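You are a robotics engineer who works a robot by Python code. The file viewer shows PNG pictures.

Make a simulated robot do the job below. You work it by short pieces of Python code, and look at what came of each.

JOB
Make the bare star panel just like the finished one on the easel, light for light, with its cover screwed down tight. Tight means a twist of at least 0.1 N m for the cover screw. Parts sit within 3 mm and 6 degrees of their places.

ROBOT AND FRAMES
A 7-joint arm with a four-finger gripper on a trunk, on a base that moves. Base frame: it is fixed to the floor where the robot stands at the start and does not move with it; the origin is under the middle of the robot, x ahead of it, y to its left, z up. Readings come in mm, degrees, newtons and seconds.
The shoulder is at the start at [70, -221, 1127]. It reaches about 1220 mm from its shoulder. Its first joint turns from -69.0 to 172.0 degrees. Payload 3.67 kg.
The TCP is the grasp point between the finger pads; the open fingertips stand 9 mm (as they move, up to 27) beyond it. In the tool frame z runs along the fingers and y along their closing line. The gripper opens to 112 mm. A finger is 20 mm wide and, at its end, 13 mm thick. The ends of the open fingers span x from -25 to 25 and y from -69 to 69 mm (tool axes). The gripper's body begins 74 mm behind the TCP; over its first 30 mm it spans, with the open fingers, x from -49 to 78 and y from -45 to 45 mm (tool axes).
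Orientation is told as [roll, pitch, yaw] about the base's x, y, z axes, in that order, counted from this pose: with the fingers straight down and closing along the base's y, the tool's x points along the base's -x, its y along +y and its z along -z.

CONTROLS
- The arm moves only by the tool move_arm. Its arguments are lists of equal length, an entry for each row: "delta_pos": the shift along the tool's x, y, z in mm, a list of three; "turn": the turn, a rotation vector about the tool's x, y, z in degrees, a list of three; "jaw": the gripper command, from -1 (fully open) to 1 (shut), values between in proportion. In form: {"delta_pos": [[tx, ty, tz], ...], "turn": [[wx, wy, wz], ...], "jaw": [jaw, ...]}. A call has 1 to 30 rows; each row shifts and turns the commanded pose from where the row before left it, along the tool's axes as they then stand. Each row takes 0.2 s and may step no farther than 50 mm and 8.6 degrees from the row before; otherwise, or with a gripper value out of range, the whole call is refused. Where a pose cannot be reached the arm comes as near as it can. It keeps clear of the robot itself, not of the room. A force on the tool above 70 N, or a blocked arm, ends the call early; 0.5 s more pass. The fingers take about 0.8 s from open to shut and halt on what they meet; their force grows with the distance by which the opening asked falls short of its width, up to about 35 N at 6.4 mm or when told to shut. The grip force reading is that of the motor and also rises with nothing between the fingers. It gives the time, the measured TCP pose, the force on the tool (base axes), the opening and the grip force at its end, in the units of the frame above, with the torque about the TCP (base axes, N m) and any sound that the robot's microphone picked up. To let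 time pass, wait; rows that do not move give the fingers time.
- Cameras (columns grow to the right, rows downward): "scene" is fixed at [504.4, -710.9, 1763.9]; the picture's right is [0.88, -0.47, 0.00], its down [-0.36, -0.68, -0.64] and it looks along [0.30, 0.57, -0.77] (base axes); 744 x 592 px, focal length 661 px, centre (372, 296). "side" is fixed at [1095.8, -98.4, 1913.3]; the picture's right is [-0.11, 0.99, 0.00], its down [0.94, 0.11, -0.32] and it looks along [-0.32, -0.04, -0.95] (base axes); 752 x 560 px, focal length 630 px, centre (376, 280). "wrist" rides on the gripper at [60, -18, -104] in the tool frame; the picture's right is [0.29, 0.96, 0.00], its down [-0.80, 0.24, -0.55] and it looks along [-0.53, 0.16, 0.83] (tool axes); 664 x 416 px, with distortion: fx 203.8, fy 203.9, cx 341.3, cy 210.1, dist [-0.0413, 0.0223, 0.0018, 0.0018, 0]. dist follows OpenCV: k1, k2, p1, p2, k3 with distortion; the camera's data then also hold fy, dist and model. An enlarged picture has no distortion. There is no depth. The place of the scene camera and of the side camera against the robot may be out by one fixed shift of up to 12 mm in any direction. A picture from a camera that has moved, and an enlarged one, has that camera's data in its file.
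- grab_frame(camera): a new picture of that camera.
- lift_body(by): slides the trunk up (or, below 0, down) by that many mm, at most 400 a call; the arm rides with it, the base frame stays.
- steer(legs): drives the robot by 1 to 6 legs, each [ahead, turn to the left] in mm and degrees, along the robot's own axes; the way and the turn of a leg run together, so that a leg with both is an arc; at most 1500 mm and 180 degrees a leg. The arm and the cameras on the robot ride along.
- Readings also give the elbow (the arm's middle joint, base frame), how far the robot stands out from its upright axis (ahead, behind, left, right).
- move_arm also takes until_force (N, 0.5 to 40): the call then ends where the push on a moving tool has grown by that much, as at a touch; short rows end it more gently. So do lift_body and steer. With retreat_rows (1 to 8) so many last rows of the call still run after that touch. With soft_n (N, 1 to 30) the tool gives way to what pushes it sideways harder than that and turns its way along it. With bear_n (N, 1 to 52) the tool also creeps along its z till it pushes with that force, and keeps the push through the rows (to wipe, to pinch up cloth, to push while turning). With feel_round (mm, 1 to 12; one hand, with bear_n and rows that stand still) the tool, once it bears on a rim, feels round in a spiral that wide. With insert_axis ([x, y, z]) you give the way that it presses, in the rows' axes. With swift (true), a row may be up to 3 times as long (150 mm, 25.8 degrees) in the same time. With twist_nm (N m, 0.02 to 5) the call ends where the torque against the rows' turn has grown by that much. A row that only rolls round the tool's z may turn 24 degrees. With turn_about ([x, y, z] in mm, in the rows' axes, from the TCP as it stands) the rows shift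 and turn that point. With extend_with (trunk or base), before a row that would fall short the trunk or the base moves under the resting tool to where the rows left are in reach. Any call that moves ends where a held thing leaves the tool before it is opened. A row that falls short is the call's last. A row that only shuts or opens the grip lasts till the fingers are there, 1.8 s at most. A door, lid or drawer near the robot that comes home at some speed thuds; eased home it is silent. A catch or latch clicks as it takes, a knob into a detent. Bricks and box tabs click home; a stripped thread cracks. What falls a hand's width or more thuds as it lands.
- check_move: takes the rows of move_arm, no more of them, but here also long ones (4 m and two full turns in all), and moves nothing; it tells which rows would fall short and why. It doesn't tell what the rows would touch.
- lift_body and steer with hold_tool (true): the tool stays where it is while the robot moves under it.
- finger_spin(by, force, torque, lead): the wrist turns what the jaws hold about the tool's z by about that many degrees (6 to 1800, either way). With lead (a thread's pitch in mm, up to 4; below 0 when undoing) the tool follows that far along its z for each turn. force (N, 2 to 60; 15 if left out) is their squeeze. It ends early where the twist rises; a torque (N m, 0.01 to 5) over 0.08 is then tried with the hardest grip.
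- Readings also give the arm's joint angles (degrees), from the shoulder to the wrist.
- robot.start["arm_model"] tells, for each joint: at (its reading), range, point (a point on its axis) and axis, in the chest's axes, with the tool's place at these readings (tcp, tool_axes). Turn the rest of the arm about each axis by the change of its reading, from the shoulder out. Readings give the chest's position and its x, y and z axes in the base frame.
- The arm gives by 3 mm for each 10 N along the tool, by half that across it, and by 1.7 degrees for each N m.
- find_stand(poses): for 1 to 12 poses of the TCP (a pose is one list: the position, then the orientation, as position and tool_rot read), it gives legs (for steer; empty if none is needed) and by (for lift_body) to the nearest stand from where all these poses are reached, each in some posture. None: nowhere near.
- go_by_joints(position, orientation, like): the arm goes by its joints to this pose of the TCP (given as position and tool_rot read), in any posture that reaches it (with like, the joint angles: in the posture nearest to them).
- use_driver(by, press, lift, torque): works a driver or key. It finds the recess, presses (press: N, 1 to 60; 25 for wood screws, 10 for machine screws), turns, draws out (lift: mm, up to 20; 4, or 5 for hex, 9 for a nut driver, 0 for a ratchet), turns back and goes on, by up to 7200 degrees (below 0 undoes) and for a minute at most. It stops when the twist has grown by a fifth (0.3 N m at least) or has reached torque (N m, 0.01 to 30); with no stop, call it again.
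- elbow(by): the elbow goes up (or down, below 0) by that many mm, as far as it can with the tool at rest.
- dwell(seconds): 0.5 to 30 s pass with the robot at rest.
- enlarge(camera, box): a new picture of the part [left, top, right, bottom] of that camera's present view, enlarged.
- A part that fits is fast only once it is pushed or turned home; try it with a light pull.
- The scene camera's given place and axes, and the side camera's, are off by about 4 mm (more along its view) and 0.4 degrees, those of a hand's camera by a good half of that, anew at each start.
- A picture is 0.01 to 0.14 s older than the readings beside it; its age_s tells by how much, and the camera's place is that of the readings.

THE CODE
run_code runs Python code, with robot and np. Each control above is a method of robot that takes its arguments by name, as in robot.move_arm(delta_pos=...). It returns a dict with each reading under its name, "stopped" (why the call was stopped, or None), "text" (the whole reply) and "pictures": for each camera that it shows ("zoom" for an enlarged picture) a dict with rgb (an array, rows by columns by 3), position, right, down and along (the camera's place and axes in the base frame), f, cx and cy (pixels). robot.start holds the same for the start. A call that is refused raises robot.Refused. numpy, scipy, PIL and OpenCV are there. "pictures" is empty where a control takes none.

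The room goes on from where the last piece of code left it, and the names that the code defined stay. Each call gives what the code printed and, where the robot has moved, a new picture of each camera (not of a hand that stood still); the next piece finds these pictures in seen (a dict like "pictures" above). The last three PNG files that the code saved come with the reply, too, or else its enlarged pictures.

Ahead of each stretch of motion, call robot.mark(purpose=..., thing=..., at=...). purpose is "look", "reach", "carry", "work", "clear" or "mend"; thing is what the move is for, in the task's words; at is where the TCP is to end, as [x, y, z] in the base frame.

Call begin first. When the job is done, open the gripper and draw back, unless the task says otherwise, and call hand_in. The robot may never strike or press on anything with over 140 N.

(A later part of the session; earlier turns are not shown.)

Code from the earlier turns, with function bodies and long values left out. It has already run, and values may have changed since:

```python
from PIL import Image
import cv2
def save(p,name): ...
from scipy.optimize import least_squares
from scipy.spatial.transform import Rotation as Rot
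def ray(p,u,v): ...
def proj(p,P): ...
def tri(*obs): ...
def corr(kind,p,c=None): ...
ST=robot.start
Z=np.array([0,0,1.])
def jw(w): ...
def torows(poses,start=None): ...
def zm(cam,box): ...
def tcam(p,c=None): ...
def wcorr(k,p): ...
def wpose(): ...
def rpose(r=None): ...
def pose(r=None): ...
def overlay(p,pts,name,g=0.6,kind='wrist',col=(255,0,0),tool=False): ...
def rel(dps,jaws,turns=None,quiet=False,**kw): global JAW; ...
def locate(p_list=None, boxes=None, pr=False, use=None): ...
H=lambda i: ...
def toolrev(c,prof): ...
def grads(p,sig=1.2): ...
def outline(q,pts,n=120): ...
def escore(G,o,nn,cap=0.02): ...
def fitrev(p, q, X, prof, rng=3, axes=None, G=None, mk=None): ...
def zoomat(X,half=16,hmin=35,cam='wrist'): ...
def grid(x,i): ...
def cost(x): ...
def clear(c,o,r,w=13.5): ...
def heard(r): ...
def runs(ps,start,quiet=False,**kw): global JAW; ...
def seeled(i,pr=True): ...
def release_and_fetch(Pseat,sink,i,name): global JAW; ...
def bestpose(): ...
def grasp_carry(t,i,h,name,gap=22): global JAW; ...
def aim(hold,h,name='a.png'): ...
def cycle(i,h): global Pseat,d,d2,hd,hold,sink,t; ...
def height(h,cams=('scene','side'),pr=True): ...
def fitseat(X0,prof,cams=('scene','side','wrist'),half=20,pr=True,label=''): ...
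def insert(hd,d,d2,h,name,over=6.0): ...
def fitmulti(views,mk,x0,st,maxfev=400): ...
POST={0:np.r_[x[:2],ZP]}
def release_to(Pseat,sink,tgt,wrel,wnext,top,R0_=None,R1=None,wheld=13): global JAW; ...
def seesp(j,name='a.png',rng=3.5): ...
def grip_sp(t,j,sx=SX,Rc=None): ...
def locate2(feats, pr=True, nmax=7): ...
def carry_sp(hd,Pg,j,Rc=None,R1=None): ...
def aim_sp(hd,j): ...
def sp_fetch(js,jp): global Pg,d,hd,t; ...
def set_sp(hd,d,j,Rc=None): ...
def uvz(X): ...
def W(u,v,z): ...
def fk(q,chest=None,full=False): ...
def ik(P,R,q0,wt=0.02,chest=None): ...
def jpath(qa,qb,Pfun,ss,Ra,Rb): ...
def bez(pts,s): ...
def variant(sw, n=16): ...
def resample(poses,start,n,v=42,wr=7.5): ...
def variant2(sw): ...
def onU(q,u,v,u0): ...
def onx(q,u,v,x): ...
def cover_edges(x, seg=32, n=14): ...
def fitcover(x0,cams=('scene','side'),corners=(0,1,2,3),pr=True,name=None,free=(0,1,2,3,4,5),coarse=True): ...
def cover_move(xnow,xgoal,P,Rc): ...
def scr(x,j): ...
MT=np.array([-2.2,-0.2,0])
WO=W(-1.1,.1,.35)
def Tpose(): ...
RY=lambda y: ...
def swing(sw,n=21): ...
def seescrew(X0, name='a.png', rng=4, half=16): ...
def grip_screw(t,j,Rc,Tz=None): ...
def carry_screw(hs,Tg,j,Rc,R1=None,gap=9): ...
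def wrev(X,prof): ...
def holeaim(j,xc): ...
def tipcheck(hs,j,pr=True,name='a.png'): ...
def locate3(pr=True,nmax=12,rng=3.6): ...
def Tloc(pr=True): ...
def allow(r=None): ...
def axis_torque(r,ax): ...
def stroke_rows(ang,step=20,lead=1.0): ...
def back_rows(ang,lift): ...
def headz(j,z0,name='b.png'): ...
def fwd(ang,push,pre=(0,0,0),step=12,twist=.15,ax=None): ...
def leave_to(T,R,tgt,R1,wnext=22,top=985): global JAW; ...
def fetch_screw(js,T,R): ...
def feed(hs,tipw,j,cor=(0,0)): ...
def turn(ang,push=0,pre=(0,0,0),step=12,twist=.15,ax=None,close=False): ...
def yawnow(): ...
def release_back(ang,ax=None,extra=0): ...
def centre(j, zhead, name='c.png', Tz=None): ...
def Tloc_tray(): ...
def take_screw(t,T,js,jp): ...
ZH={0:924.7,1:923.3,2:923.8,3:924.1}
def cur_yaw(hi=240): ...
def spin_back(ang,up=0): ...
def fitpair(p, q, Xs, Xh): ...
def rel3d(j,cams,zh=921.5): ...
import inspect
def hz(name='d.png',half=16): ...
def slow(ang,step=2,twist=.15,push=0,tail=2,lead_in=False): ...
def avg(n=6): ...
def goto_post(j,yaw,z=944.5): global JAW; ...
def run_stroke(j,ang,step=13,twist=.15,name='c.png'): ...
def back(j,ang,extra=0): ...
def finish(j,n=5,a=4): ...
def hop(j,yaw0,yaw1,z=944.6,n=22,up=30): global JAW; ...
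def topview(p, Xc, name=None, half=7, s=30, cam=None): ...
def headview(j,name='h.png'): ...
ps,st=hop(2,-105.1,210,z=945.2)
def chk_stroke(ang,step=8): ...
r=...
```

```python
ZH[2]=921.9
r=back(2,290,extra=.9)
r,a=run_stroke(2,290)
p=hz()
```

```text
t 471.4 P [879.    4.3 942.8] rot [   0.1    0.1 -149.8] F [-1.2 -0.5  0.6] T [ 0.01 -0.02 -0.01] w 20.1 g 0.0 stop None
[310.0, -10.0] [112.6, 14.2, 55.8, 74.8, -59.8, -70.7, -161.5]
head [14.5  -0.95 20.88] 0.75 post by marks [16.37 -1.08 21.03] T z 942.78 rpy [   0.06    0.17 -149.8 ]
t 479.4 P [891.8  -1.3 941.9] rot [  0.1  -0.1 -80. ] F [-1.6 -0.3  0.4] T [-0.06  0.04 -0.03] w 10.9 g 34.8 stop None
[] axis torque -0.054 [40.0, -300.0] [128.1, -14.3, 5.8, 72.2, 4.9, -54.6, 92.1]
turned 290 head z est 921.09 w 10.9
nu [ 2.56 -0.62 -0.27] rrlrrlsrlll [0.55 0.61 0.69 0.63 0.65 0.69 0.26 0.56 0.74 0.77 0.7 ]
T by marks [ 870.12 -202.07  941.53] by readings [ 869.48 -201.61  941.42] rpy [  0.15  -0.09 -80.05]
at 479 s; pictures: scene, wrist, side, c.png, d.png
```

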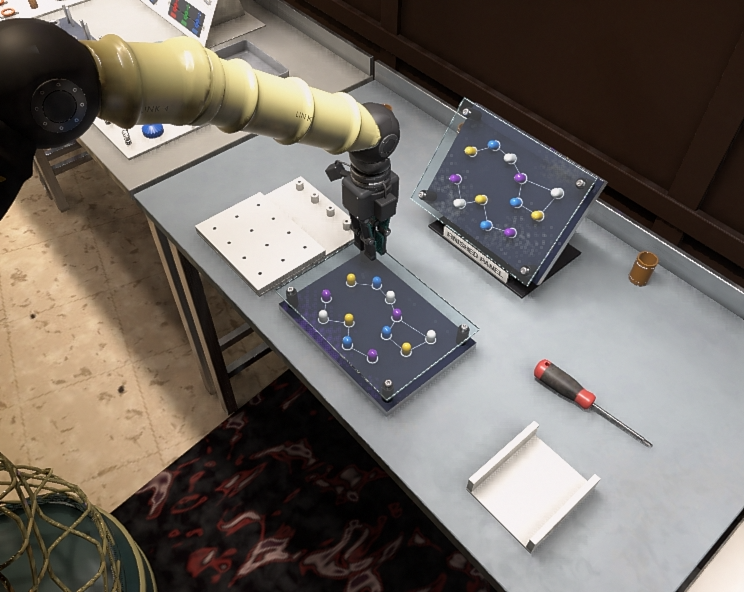

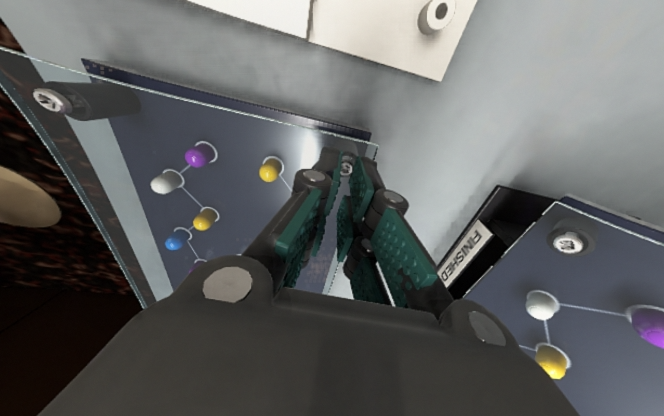

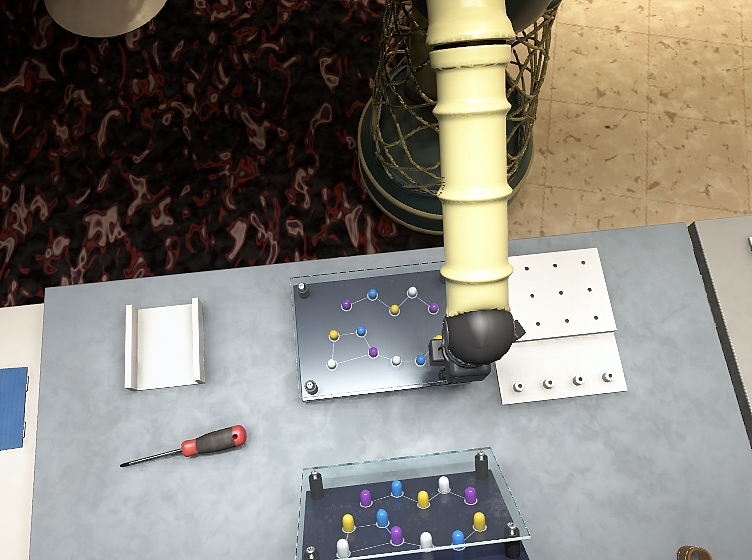

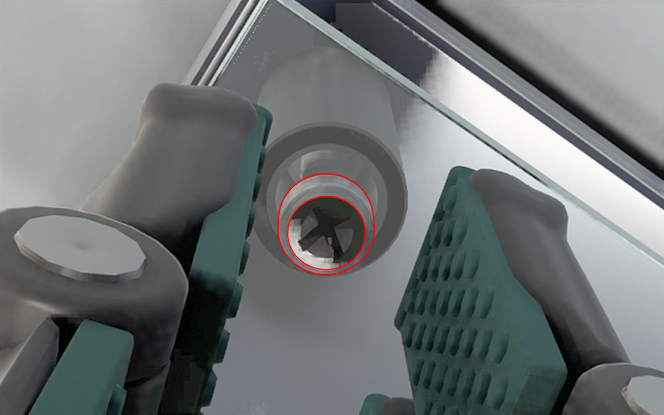

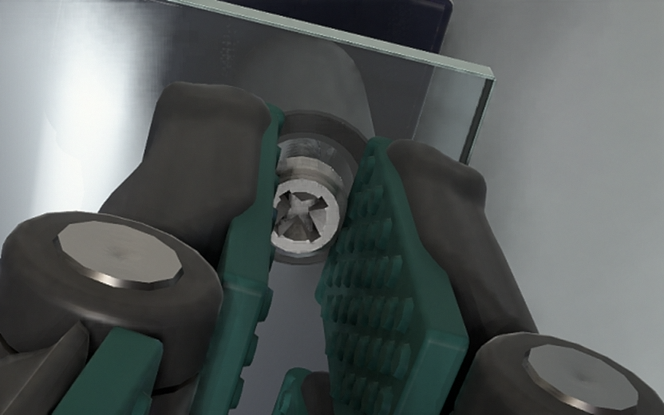

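```python
ZH[2]=921.3
r=back(2,280,extra=1.4)
r,a=run_stroke(2,270,step=12)
p=hz()
```

```text
t 483.7 P [874.4   9.4 942.5] rot [   0.2   -0.2 -160.1] F [ 0.  -0.2  0.4] T [-0.06  0.01 -0.01] w 20.3 g 0.1 stop None
[300.0, -20.0] [113.1, 13.5, 54.9, 74.9, -59.0, -70.4, -151.1]
head [15.5   0.85 21.37] 0.72 post by marks [16.73  0.65 21.59] T z 942.67 rpy [   0.21   -0.13 -159.98]
t 487.3 P [881.4  24.7 946.8] rot [ -0.1   0.1 126.4] F [ 0.  -0.4  0.2] T [ 0.02  0.02 -0.01] w 0.2 g 25.8 stop stopped in row 12: the held thing left the tool; the commanded pose is now the measured one
[] axis torque -0.006 [220.0, -100.0] [117.9, 7.7, 45.0, 72.9, -47.7, -65.3, -82.3]
turned 74 head z est 921.1 w 0.2
nu [-0.41 -0.91 -0.83] rrrrlrllrrrl [0.53 0.63 0.56 0.58 0.64 0.6  0.75 0.64 0.62 0.59 0.59 0.66]
T by marks [ 864.37 -173.92  945.96] by readings [ 865.26 -174.87  945.94] rpy [  0.07   0.23 126.4 ]
at 487 s; pictures: scene, wrist, side, c.png, d.png
```

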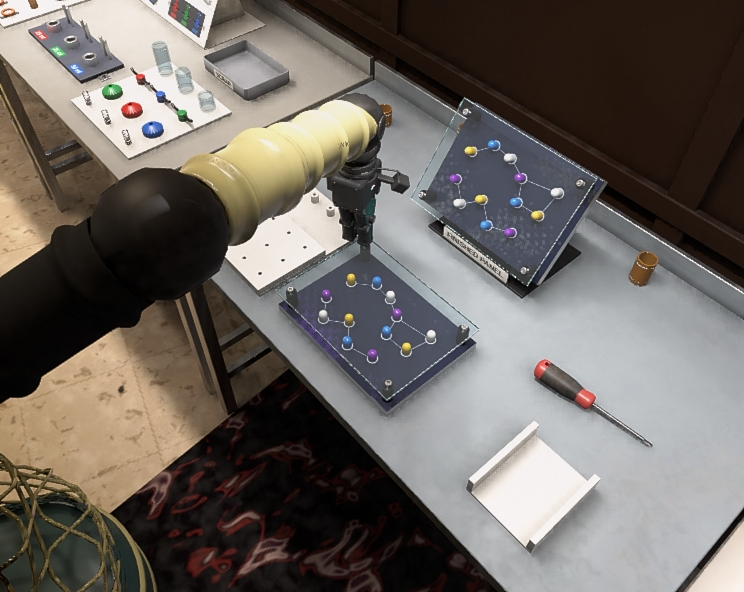

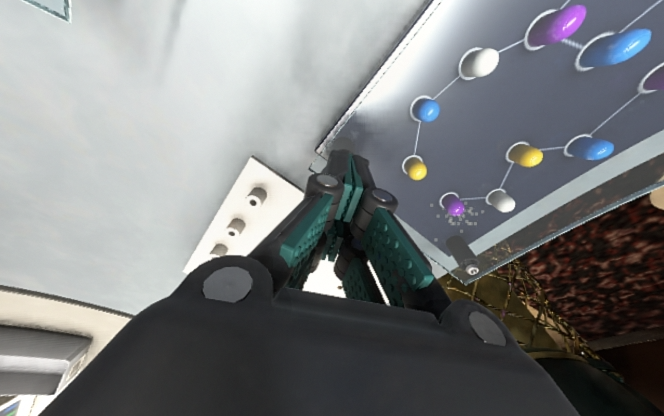

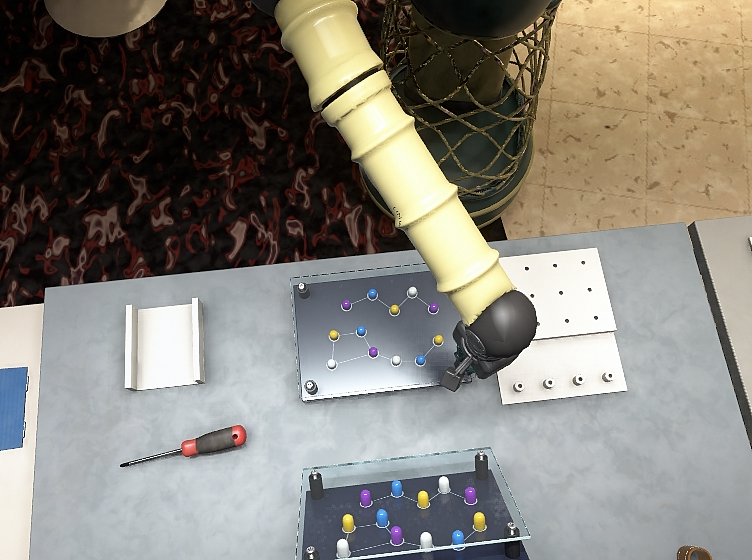

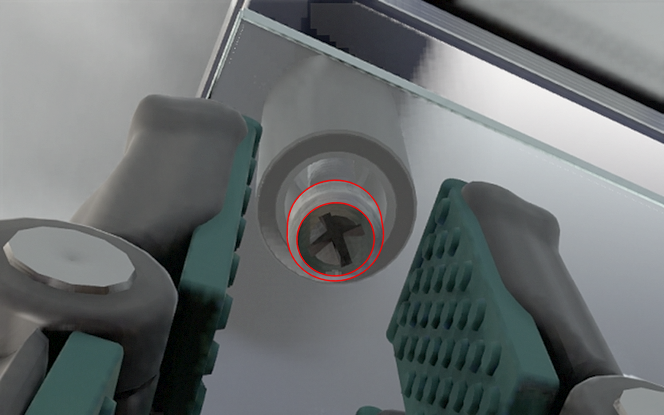

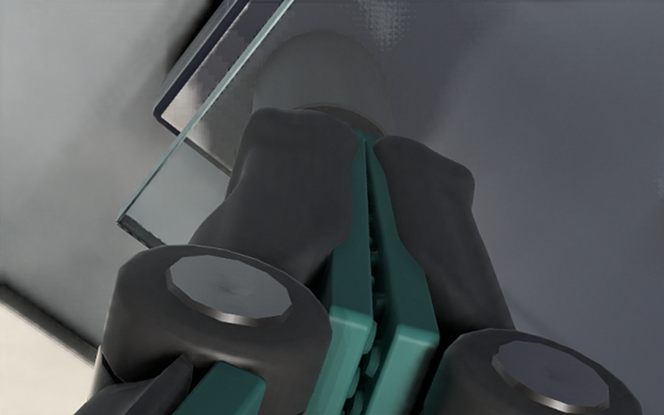

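```python
robot.mark(purpose='mend',thing='cover screw',at=(np.r_[POST[2][:2],943.2]-rpose()[1]@np.array([15,0,0])).tolist())
r=rel([[0,0,0],[0,0,1.4],[0,0,1.4]],jw(20))
t,Tz,sc=centre(2,ZH[2],'c.png')
```

```text
t 488.3 P [880.9  25.1 944.1] rot [  0.    0.1 126.4] F [ 0.4 -0.5  0.3] T [ 0.02 -0.03  0.01] w 19.9 g 0.1 stop None
head [14.7  -0.25 22.64] 0.74 post by marks [15.   -0.85 23.05] T z 943.73 rpy [ -0.09   0.21 126.44]
at 488 s; pictures: scene, wrist, side, c.png
```

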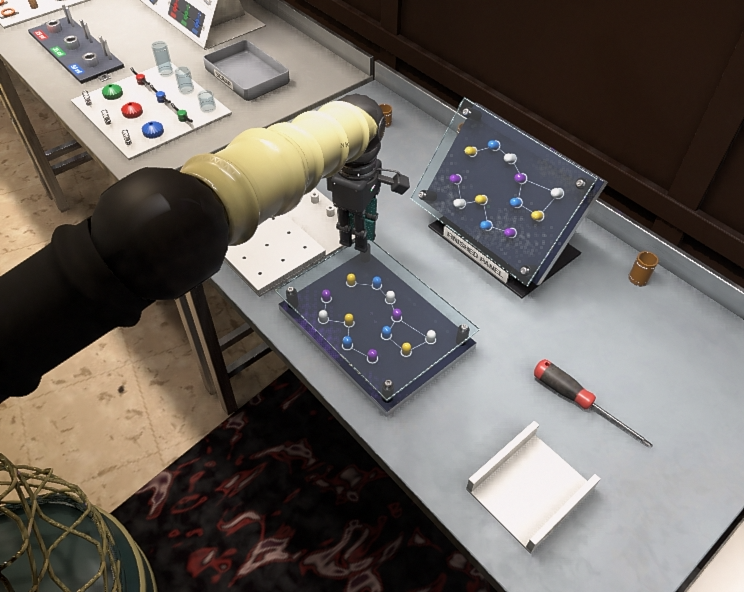

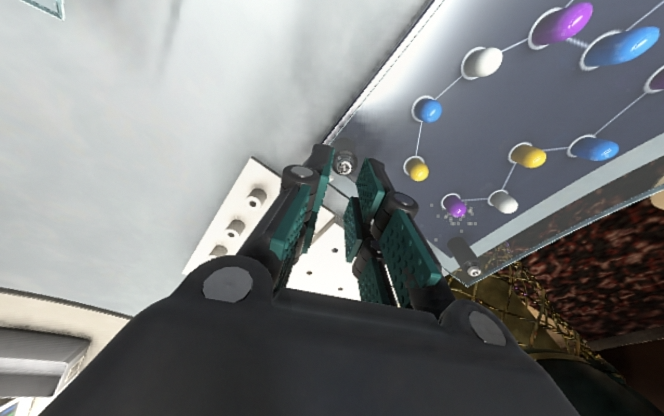

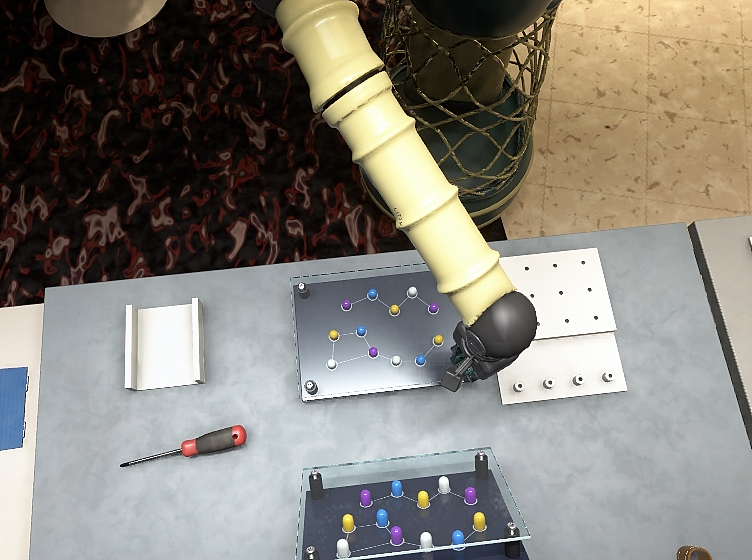

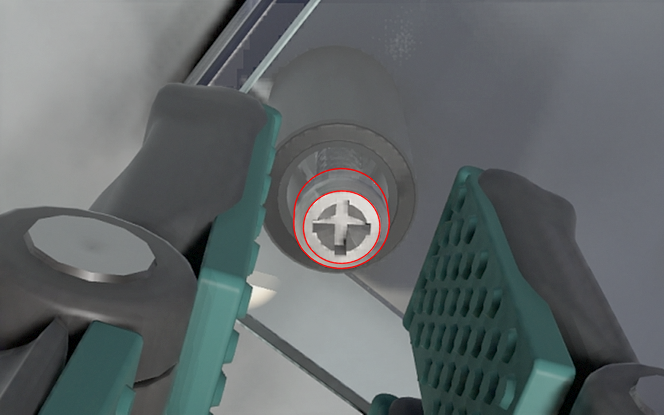

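```python
robot.mark(purpose='work',thing='cover screw',at=(np.r_[POST[2][:2],941.3]-RY(66)@np.array([15,0,0])).tolist())
R0_=rpose()[1]
r=turn(60,push=0.5,pre=(t[0]-15,t[1],Tz-941.2),close=True,step=6,twist=.15)
a=np.degrees(Rot.from_matrix(R0_.T@rpose()[1]).as_rotvec()[2]);print('turned',a)
p=hz()
im2=headview(2,'h2.png')
```

```text
t 491.7 P [895.5  27.4 943.6] rot [-0.2  0.3 66.6] F [1.2 1.8 6.2] T [-0.03  0.03  0.02] w 0.0 g 27.3 stop None
[] axis torque 0.014 [170.0, -150.0] [120.4, 2.0, 35.4, 69.5, -36.0, -62.0, -29.4]
turned 59.799219387597034
nu [-0.08 -0.37  0.11] rrrlltltttst [0.3  0.26 0.26 0.4  0.42 0.91 0.45 0.9  0.84 0.9  0.22 0.89]
T by marks [ 878.98 -174.11  942.86] by readings [ 879.22 -175.22  943.04] rpy [-0.13  0.37 66.55]
head [11.95 -3.6  21.84] 0.24 post by marks [14.69 -1.45 21.88] T z 942.93 rpy [-0.13  0.37 66.55]
at 492 s; pictures: scene, wrist, side, d.png, h2.png
```

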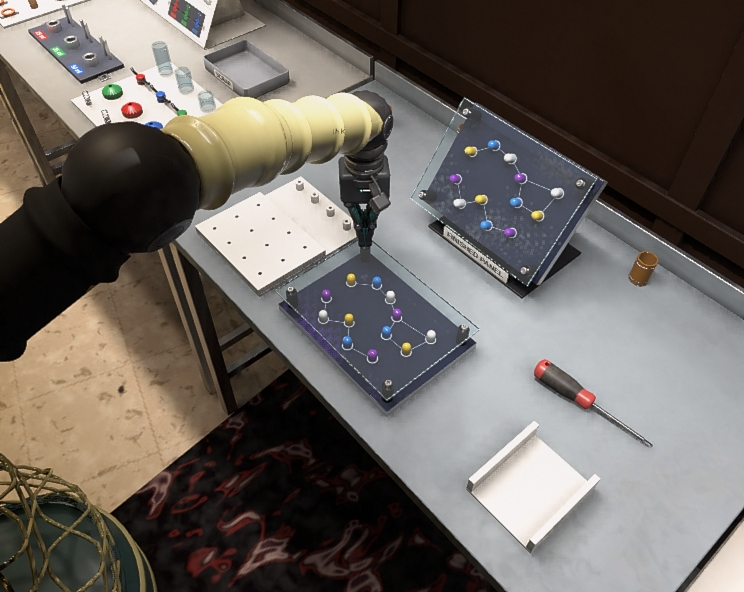

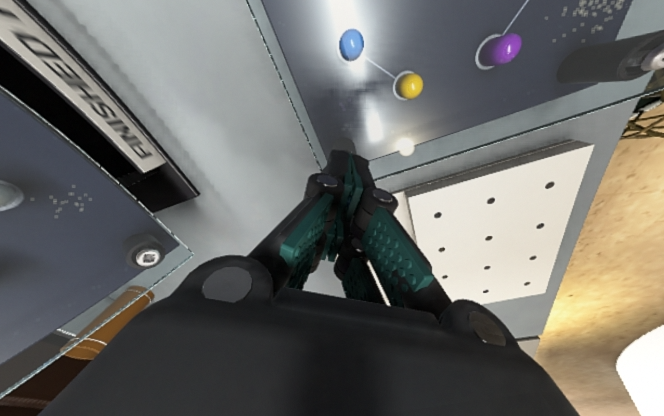

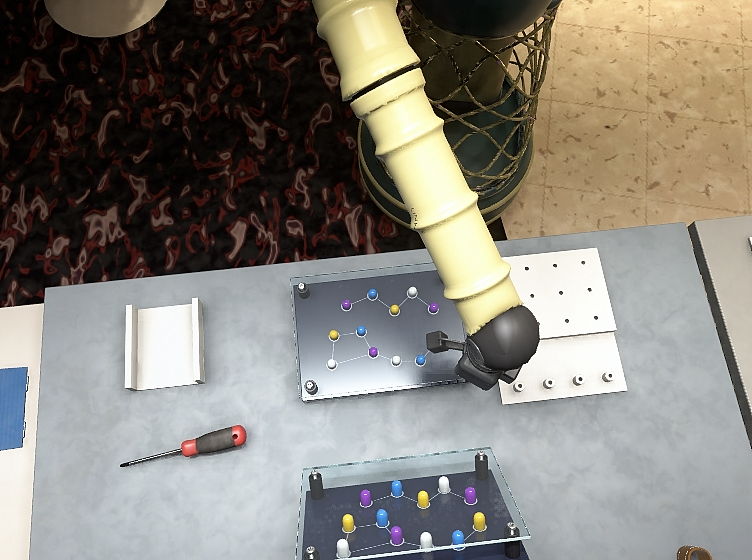

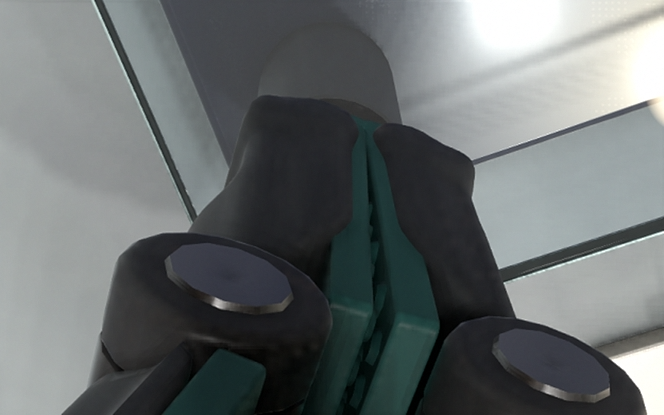

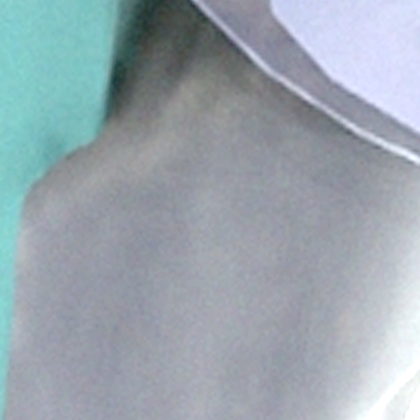

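```python
ps,st=hop(1,66.6,200,z=945.0,n=16)
ps[0]=(ps[0][0]+Z*1.5,ps[0][1],jw(20));ps[1]=(ps[1][0]+Z*1,ps[1][1],jw(20))
st=(st[0]-Z*2.4,st[1])
rows=torows(ps,st)
print(np.abs(rows['turn']).max(),np.linalg.norm(rows['delta_pos'],axis=1).max())
ck=robot.check_move(**rows)['text'];print(ck)
assert 'every row' in ck
r=runs(ps,st,swift=True)
print(allow(),r['joint angles'])
t,Tz,sc=centre(1,ZH[1],'c.png')
```

```text
nu [-0.01 -0.4   0.17] rrrlltltttst [0.3  0.26 0.27 0.4  0.42 0.9  0.44 0.91 0.85 0.9  0.23 0.89]
T by marks [ 878.91 -174.08  942.8 ] by readings [ 879.22 -175.22  943.04] rpy [-0.13  0.37 66.55]
10.109860018972004 35.28660576219506
every row is in reach
t 496.2 P [ 771.6 -267.9  943.9] rot [  -0.2    0.4 -159.9] F [-0.1  0.1  0.1] T [-0.04 -0.01  0.04] w 20.1 g 0.0 stop None
[360.0, -10.0] [124.3, 41.9, 45.1, 99.5, -66.9, -67.2, -157.1]
head [14.65 -0.4  18.9 ] 0.6 post by marks [14.71 -0.34 18.8 ] T z 942.2 rpy [  -0.16    0.41 -159.9 ]
at 496 s; pictures: scene, wrist, side, c.png
```

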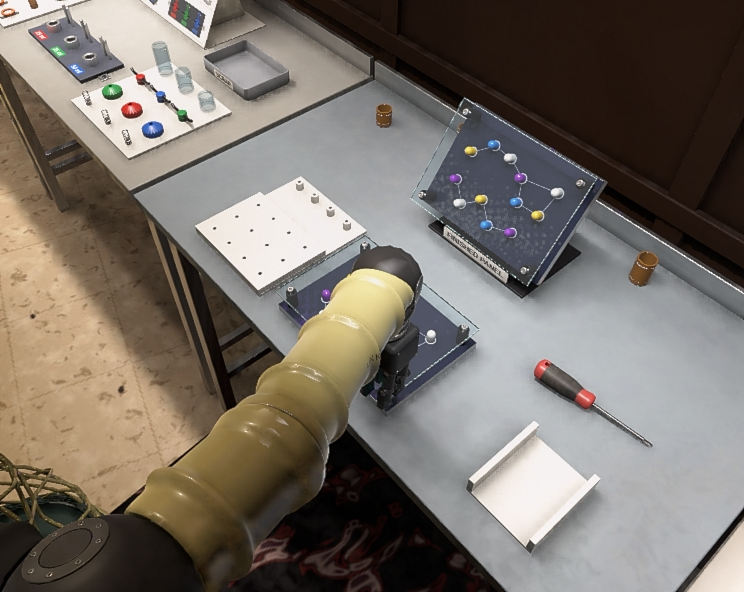

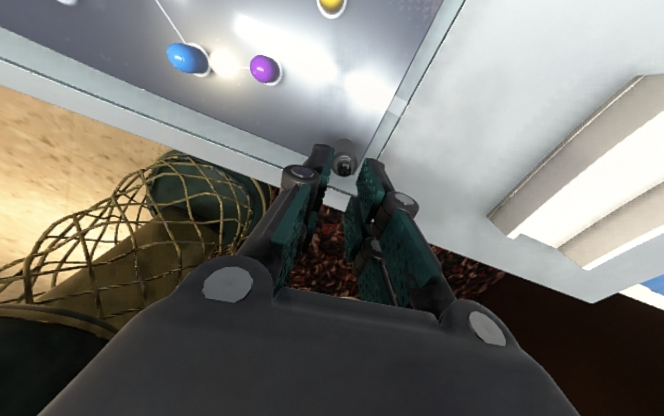

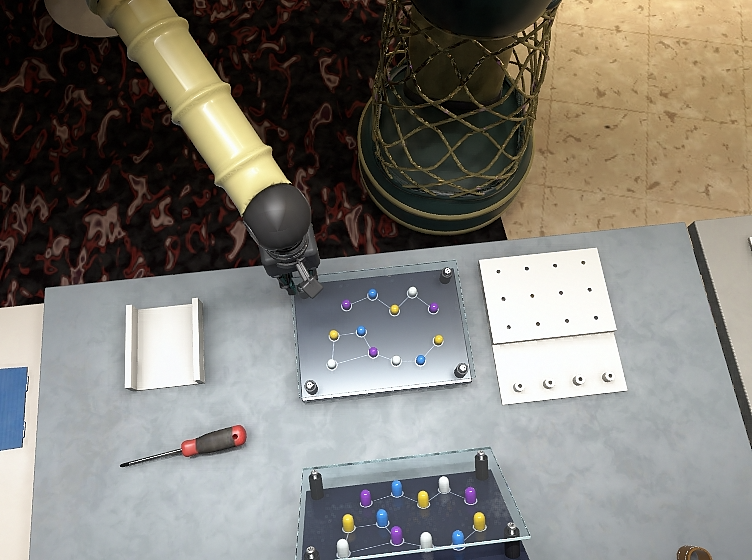

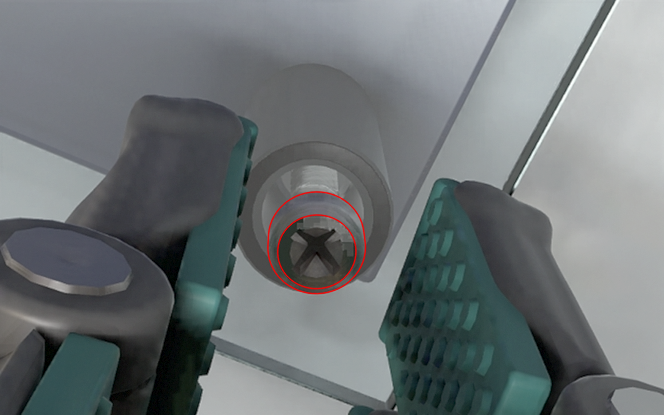

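```python
r,a=run_stroke(1,285)
if not r['stopped'] and r['gripper_width']>9.5:
    r=back(1,285,extra=.8)
    r,a=run_stroke(1,285)
p=hz()
```

```text
head [14.55 -0.35 19.01] 0.6 post by marks [14.7  -0.39 18.97] T z 942.31 rpy [  -0.16    0.41 -159.9 ]
t 502.6 P [ 786.1 -276.4  942.5] rot [  0.    0.  -85.4] F [-3.7 -0.5 -0.4] T [-0.05  0.02  0.06] w 10.2 g 34.9 stop None
[] axis torque 0.004 [120.0, -300.0] [139.1, 4.1, -2.1, 96.8, -2.5, -42.2, 82.8]
turned 286 head z est 922.51 w 10.2
t 506.9 P [ 770.5 -267.5  945. ] rot [  -0.2   -0.1 -159.9] F [-0.2  0.   0.5] T [0.03 0.   0.  ] w 19.7 g 0.2 stop None
[360.0, -10.0] [124.5, 41.8, 45.0, 99.4, -66.6, -67.6, -157.3]
head [15.85 -0.15 21.03] 0.58 post by marks [16.02 -0.04 20.96] T z 943.54 rpy [  -0.17    0.07 -159.88]
t 514.0 P [ 786.2 -276.3  944.1] rot [ -0.1  -0.1 -85.1] F [-3.4 -4.9  1. ] T [-0.14  0.07  0.08] w 10.5 g 34.8 stop None
[] axis torque 0.023 [120.0, -300.0] [139.1, 4.6, -1.7, 96.7, -3.5, -42.3, 83.4]
turned 285 head z est 921.71 w 10.5
nu [ 2.17 -1.32 -1.15] rrlrlls [0.46 0.65 0.56 0.63 0.69 0.75 0.45]
T by marks [ 705.25 -446.8   942.73] by readings [ 704.98 -446.48  942.96] rpy [ -0.01   0.08 -85.11]
at 514 s; pictures: scene, wrist, side, c.png, d.png
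```

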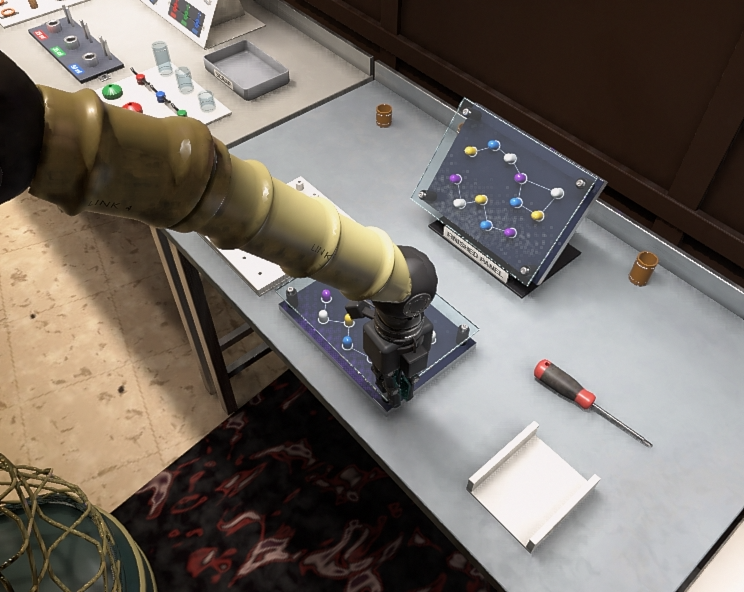

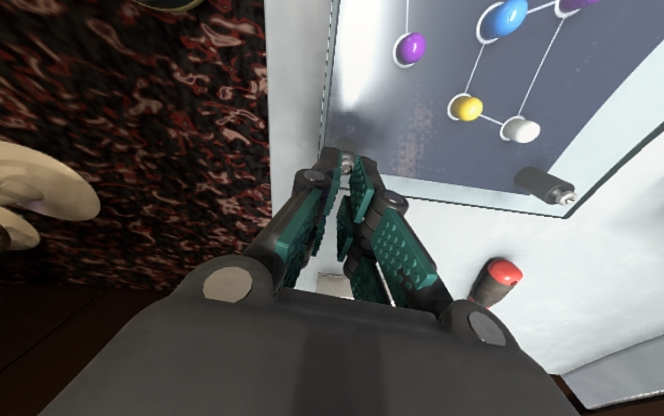

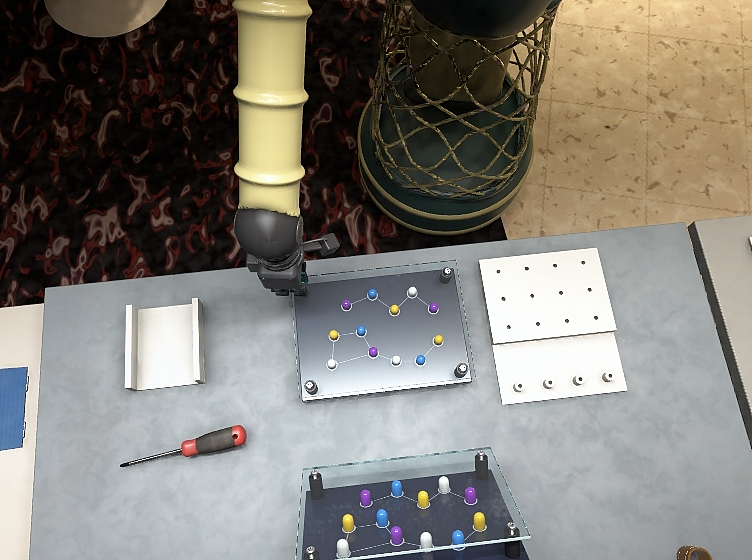

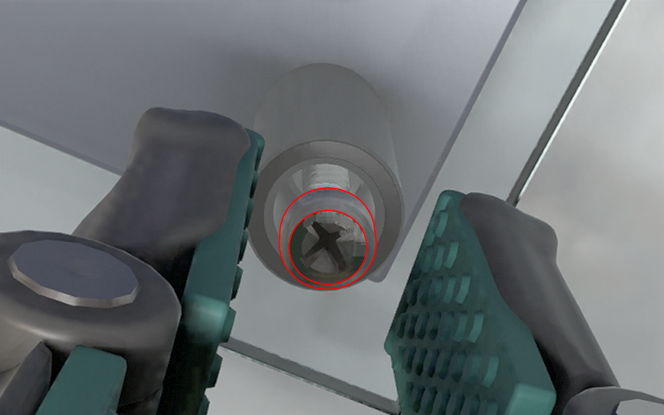

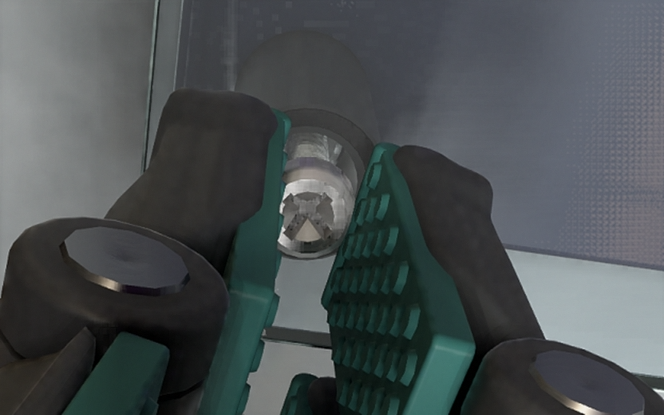

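```python
ZH[1]=921.5
r=back(1,285,extra=.6)
r,a=run_stroke(1,280,step=12,twist=.13)
p=hz()
```

```text
t 518.7 P [ 771.5 -266.5  944.1] rot [  -0.2    0.1 -159.8] F [ 1.1  0.  -0.6] T [-0.04 -0.01  0.02] w 20.0 g 0.1 stop None
[360.0, -10.0] [124.1, 41.8, 45.6, 99.2, -66.9, -67.8, -157.3]
head [13.3   0.35 21.48] 0.64 post by marks [13.35  0.22 21.44] T z 942.98 rpy [  -0.2     0.03 -159.66]
t 525.5 P [ 786.5 -276.3  943.1] rot [  0.2   0.2 -79.9] F [0.6 3.4 0.9] T [-0.03 -0.02 -0.05] w 10.8 g 35.5 stop None
[] axis torque -0.032 [120.0, -290.0] [139.2, 6.4, 0.0, 96.8, -6.8, -42.0, 80.8]
turned 280 head z est 920.72 w 10.8
nu [ 2.37 -1.38 -2.46] rrrlrllls [0.5  0.65 0.62 0.57 0.63 0.72 0.7  0.75 0.44]
T by marks [ 706.58 -446.14  941.89] by readings [ 705.79 -446.65  941.5 ] rpy [  0.34   0.2  -79.92]
at 526 s; pictures: scene, wrist, side, c.png, d.png
```

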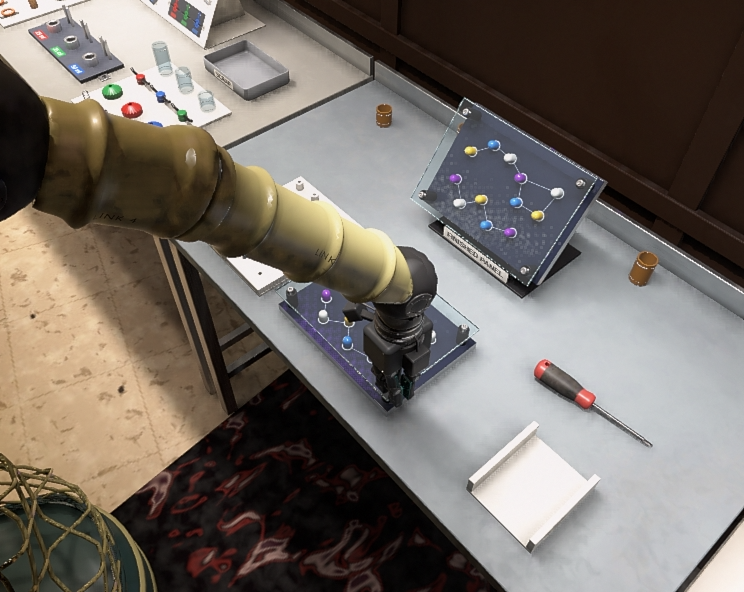

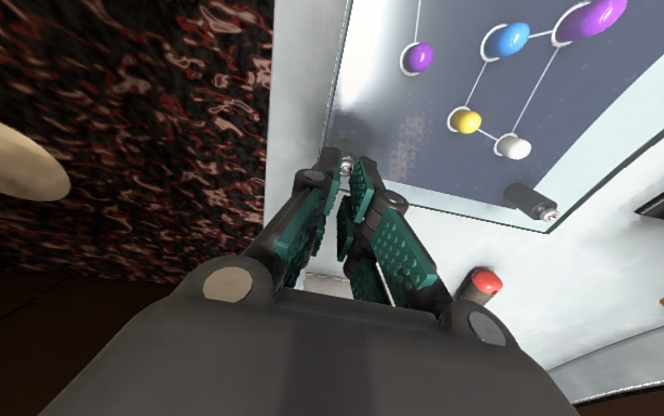

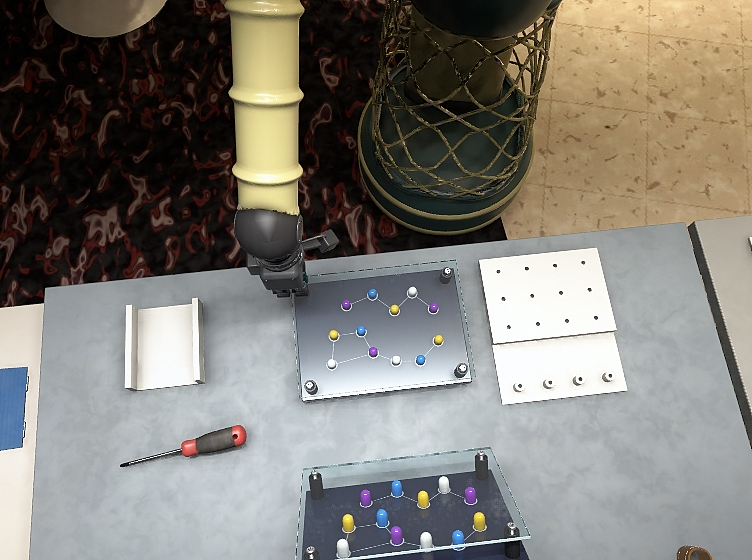

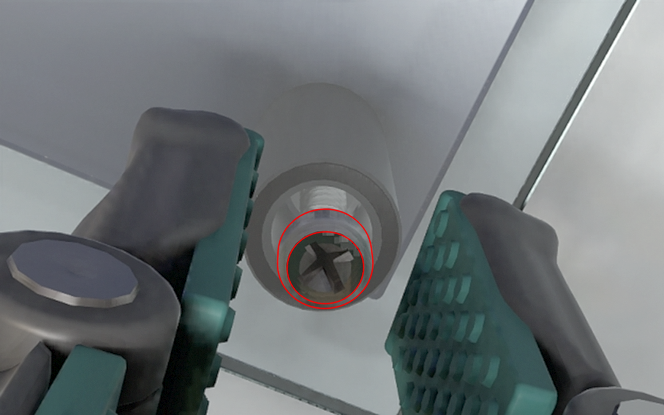

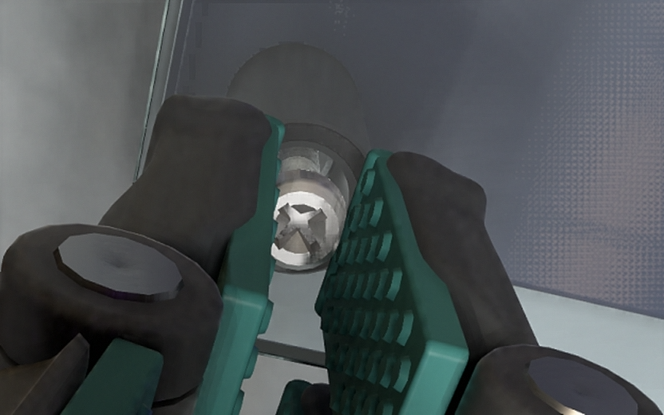

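```python
robot.mark(purpose='work',thing='cover screw',at=(np.r_[POST[1][:2],941.5]-RY(-180)@np.array([15,0,0])).tolist())
R0_=rpose()[1]
Fl=rpose()[1].T@np.array(ST['wrist_force'])
r=turn(100,push=0.5,pre=(Fl[0]*.2,Fl[1]*.2,0),step=9,twist=.13)
a=np.degrees(Rot.from_matrix(R0_.T@rpose()[1]).as_rotvec()[2]);print('turned',a)
p=hz()
```

```text
t 530.1 P [ 770.  -265.5  941.9] rot [  -0.2    0.1 -162.7] F [ 1.9 -0.3 -4. ] T [ 0.02  0.05 -0.03] w 10.3 g 35.1 stop stopped in row 13: the torque grew by the amount asked; the commanded pose is now the measured one
[] axis torque -0.017 [40.0, -360.0] [138.5, -9.5, -14.2, 99.5, 24.6, -43.7, 139.8]
turned 82.7996791158449
nu [-0.33 -1.63 -2.47] rrll [0.44 0.5  0.68 0.68]
T by marks [ 691.94 -432.21  941.58] by readings [ 692.23 -432.82  940.81] rpy [  -0.35    0.07 -162.68]
at 530 s; pictures: scene, wrist, side, d.png
```

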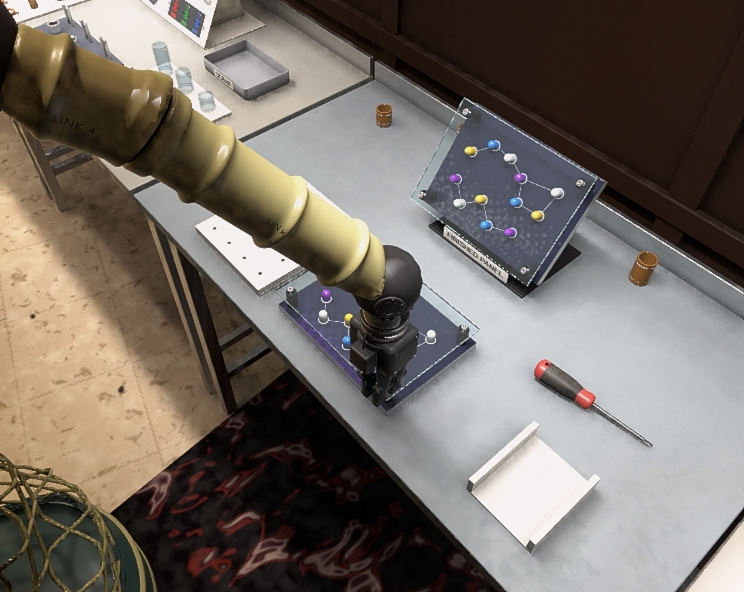

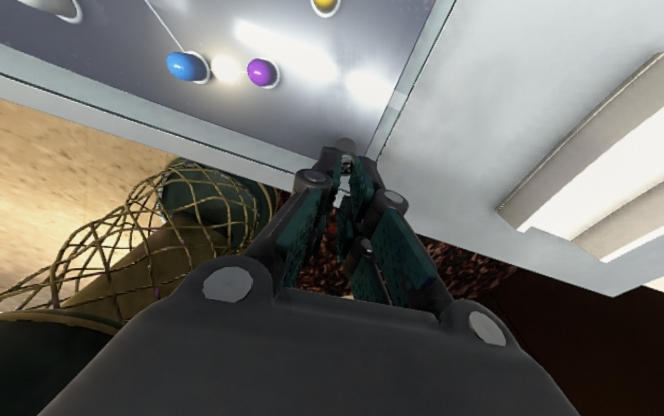

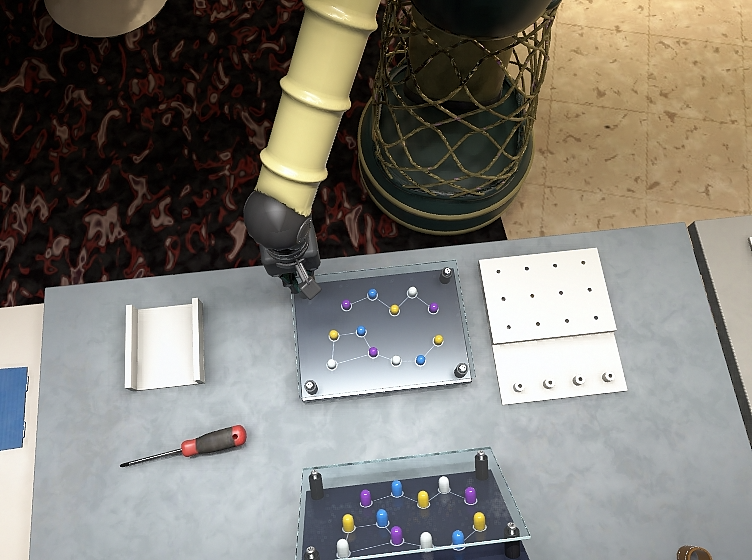

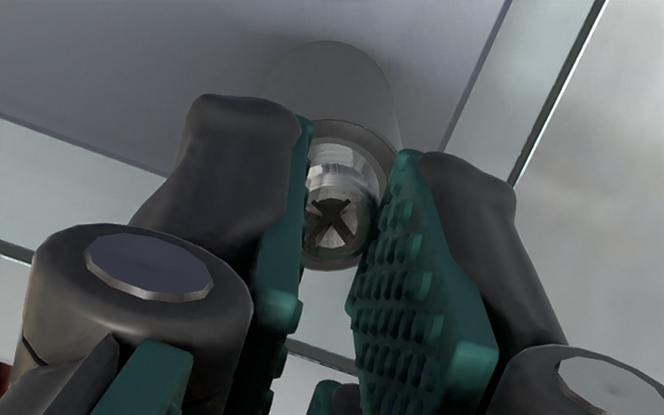

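```python
im1=headview(1,'h1.png')
Dc=W(943,-642,875)
pS=zm('scene',[520,340,670,460]);save(pS,'ds.png')
pD=zm('side',[110,395,260,505]);save(pD,'dd.png')
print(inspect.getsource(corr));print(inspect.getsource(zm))
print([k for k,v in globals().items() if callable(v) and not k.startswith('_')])
```

```text
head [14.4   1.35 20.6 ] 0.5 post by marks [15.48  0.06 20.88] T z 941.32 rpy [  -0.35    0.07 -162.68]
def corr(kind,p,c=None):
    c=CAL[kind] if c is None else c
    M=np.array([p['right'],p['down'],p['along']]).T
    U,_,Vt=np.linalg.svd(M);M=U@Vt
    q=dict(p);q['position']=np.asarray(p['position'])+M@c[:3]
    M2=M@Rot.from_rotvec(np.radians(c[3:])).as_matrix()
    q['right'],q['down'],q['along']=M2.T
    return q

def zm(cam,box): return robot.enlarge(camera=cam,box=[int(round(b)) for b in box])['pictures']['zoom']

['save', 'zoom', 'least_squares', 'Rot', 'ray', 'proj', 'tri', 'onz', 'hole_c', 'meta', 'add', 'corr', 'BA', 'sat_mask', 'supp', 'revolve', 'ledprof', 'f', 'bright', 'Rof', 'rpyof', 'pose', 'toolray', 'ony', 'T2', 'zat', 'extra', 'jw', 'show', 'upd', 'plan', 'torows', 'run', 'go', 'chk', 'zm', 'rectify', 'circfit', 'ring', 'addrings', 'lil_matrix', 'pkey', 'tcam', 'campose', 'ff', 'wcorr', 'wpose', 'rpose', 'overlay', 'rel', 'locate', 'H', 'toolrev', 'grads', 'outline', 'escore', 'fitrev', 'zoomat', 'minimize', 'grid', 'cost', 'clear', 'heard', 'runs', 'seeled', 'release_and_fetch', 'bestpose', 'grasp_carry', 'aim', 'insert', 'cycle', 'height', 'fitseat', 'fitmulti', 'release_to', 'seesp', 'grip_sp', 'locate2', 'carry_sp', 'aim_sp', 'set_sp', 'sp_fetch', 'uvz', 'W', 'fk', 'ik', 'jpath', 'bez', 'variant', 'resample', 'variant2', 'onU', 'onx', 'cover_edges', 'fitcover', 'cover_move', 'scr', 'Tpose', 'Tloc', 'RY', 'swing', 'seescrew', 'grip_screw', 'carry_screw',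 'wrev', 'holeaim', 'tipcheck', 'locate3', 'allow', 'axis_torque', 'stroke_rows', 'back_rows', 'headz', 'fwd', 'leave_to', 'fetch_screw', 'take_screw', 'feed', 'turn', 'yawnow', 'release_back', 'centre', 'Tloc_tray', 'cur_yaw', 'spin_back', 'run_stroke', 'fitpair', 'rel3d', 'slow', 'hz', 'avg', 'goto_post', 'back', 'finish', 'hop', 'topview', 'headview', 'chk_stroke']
at 530 s; pictures: h1.png, ds.png, dd.png
```

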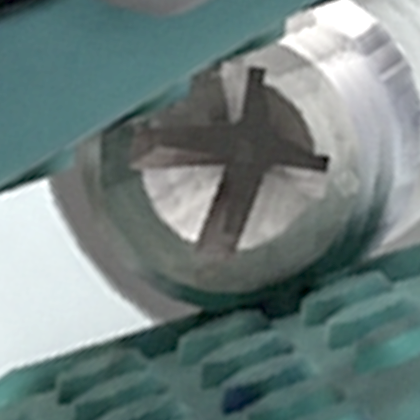

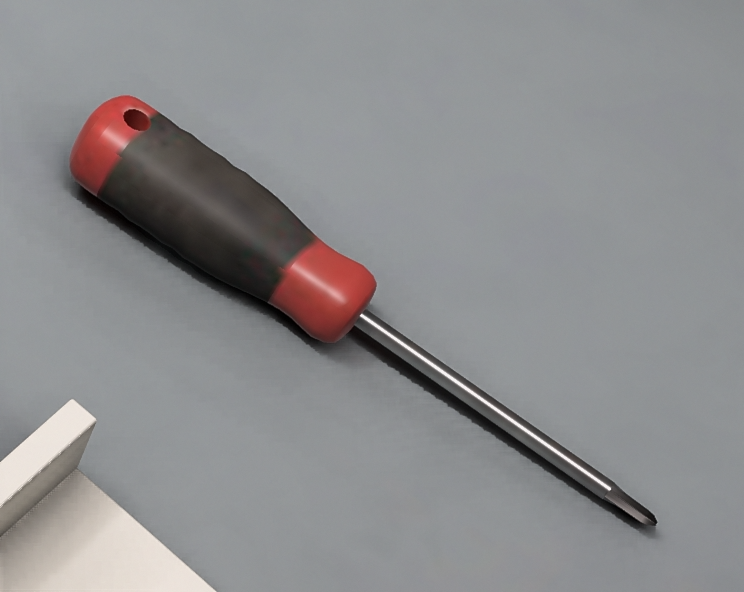

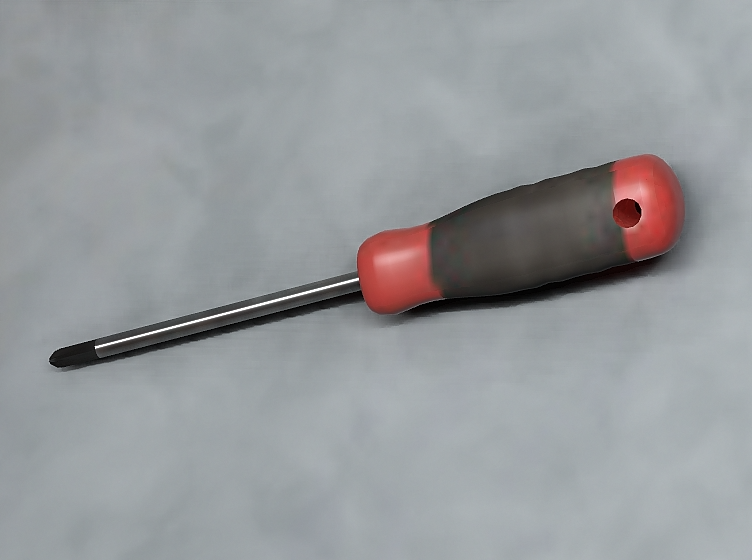

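```python
print(WO)
qS=corr('scene',pS);qD=corr('side',pD)
```

```text
[-1.09 -0.15  0.35]
at 530 s; pictures: none, as the robot has not moved
```

```python
tip,e=tri((qS,656,522),(qD,49,359));print('tip',tip,uvz(tip),e)
hole,e=tri((qS,136,120),(qD,626,213));print('hole',hole,e)
jn,e=tri((qS,358,316),(qD,361,282));print('junction',jn,e)
# silhouette masks by colour
def dmask(p):
    a=np.asarray(p['rgb']).astype(float);red=(a[...,0]-a[...,1]>35)
    return red
from scipy import ndimage as ndi
def sil(q,A,B,prof):
    d=(B-A)/np.linalg.norm(B-A);out=[]
    for s,r_ in prof:
        C=A+d*s;v=C-q['position'];n=np.cross(d,v);n/=np.linalg.norm(n)
        out.append([proj(q,C+n*r_),proj(q,C-n*r_)])
    return np.array(out)
# outline points read off the pictures (opposite sides of the handle)
eS=[((152,110),(97,196)),((318,240),(272,303)),((372,272),(322,342)),((228,160),(172,252))]
eD=[((616,161),(637,262)),((428,224),(442,298)),((381,232),(392,313)),((545,180),(565,281))]
mids=[]
for q,E in ((qS,eS),(qD,eD)):
    for a,b in E: mids.append((q,(np.array(a)+b)/2,np.linalg.norm(np.array(a)-b)))
def res(x):
    d=np.array([np.cos(x[0])*np.cos(x[1]),np.sin(x[0])*np.cos(x[1]),np.sin(x[1])]);o=[]
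    for q,m,w in mids+[(qS,np.array([480,401.]),0),(qD,np.array([230,315.]),0)]:
        c,rd=ray(q,*m);n=np.cross(rd,d);n/=np.linalg.norm(n);o.append((tip-c)@n)
    return o
s=least_squares(res,[np.radians(110),.08]);x=s.x;print(np.degrees(x),np.round(s.fun,2))
dB=np.array([np.cos(x[0])*np.cos(x[1]),np.sin(x[0])*np.cos(x[1]),np.sin(x[1])])
def along(q,uv):
    c,rd=ray(q,*uv);A=np.c_[dB,-rd];t=np.linalg.lstsq(A,c-tip,rcond=None)[0];return t
for q,m,w in mids:
    t=along(q,m);print('s',round(t[0],1),'dia',round(w*t[1]/q['f'],1),'z',round((tip+dB*t[0])[2],1))
print('butt',along(qD,(685,197)),along(qS,(80,127)),'junction',along(qD,(361,282)))
DT,DB=tip.copy(),dB.copy()
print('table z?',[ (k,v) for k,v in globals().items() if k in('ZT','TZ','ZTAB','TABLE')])
```

```text
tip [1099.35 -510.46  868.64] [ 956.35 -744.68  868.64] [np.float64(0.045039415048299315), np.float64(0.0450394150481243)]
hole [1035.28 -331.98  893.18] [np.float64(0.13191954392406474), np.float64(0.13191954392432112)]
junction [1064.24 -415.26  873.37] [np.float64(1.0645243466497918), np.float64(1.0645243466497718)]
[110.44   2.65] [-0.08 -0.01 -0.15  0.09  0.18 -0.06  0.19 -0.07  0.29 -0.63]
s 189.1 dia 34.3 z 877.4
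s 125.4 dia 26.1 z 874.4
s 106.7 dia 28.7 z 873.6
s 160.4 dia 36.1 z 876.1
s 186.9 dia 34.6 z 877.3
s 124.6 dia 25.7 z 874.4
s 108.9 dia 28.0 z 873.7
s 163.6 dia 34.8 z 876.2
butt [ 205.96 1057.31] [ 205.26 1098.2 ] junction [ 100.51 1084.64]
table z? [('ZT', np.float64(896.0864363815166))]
at 530 s; pictures: none, as the robot has not moved
```

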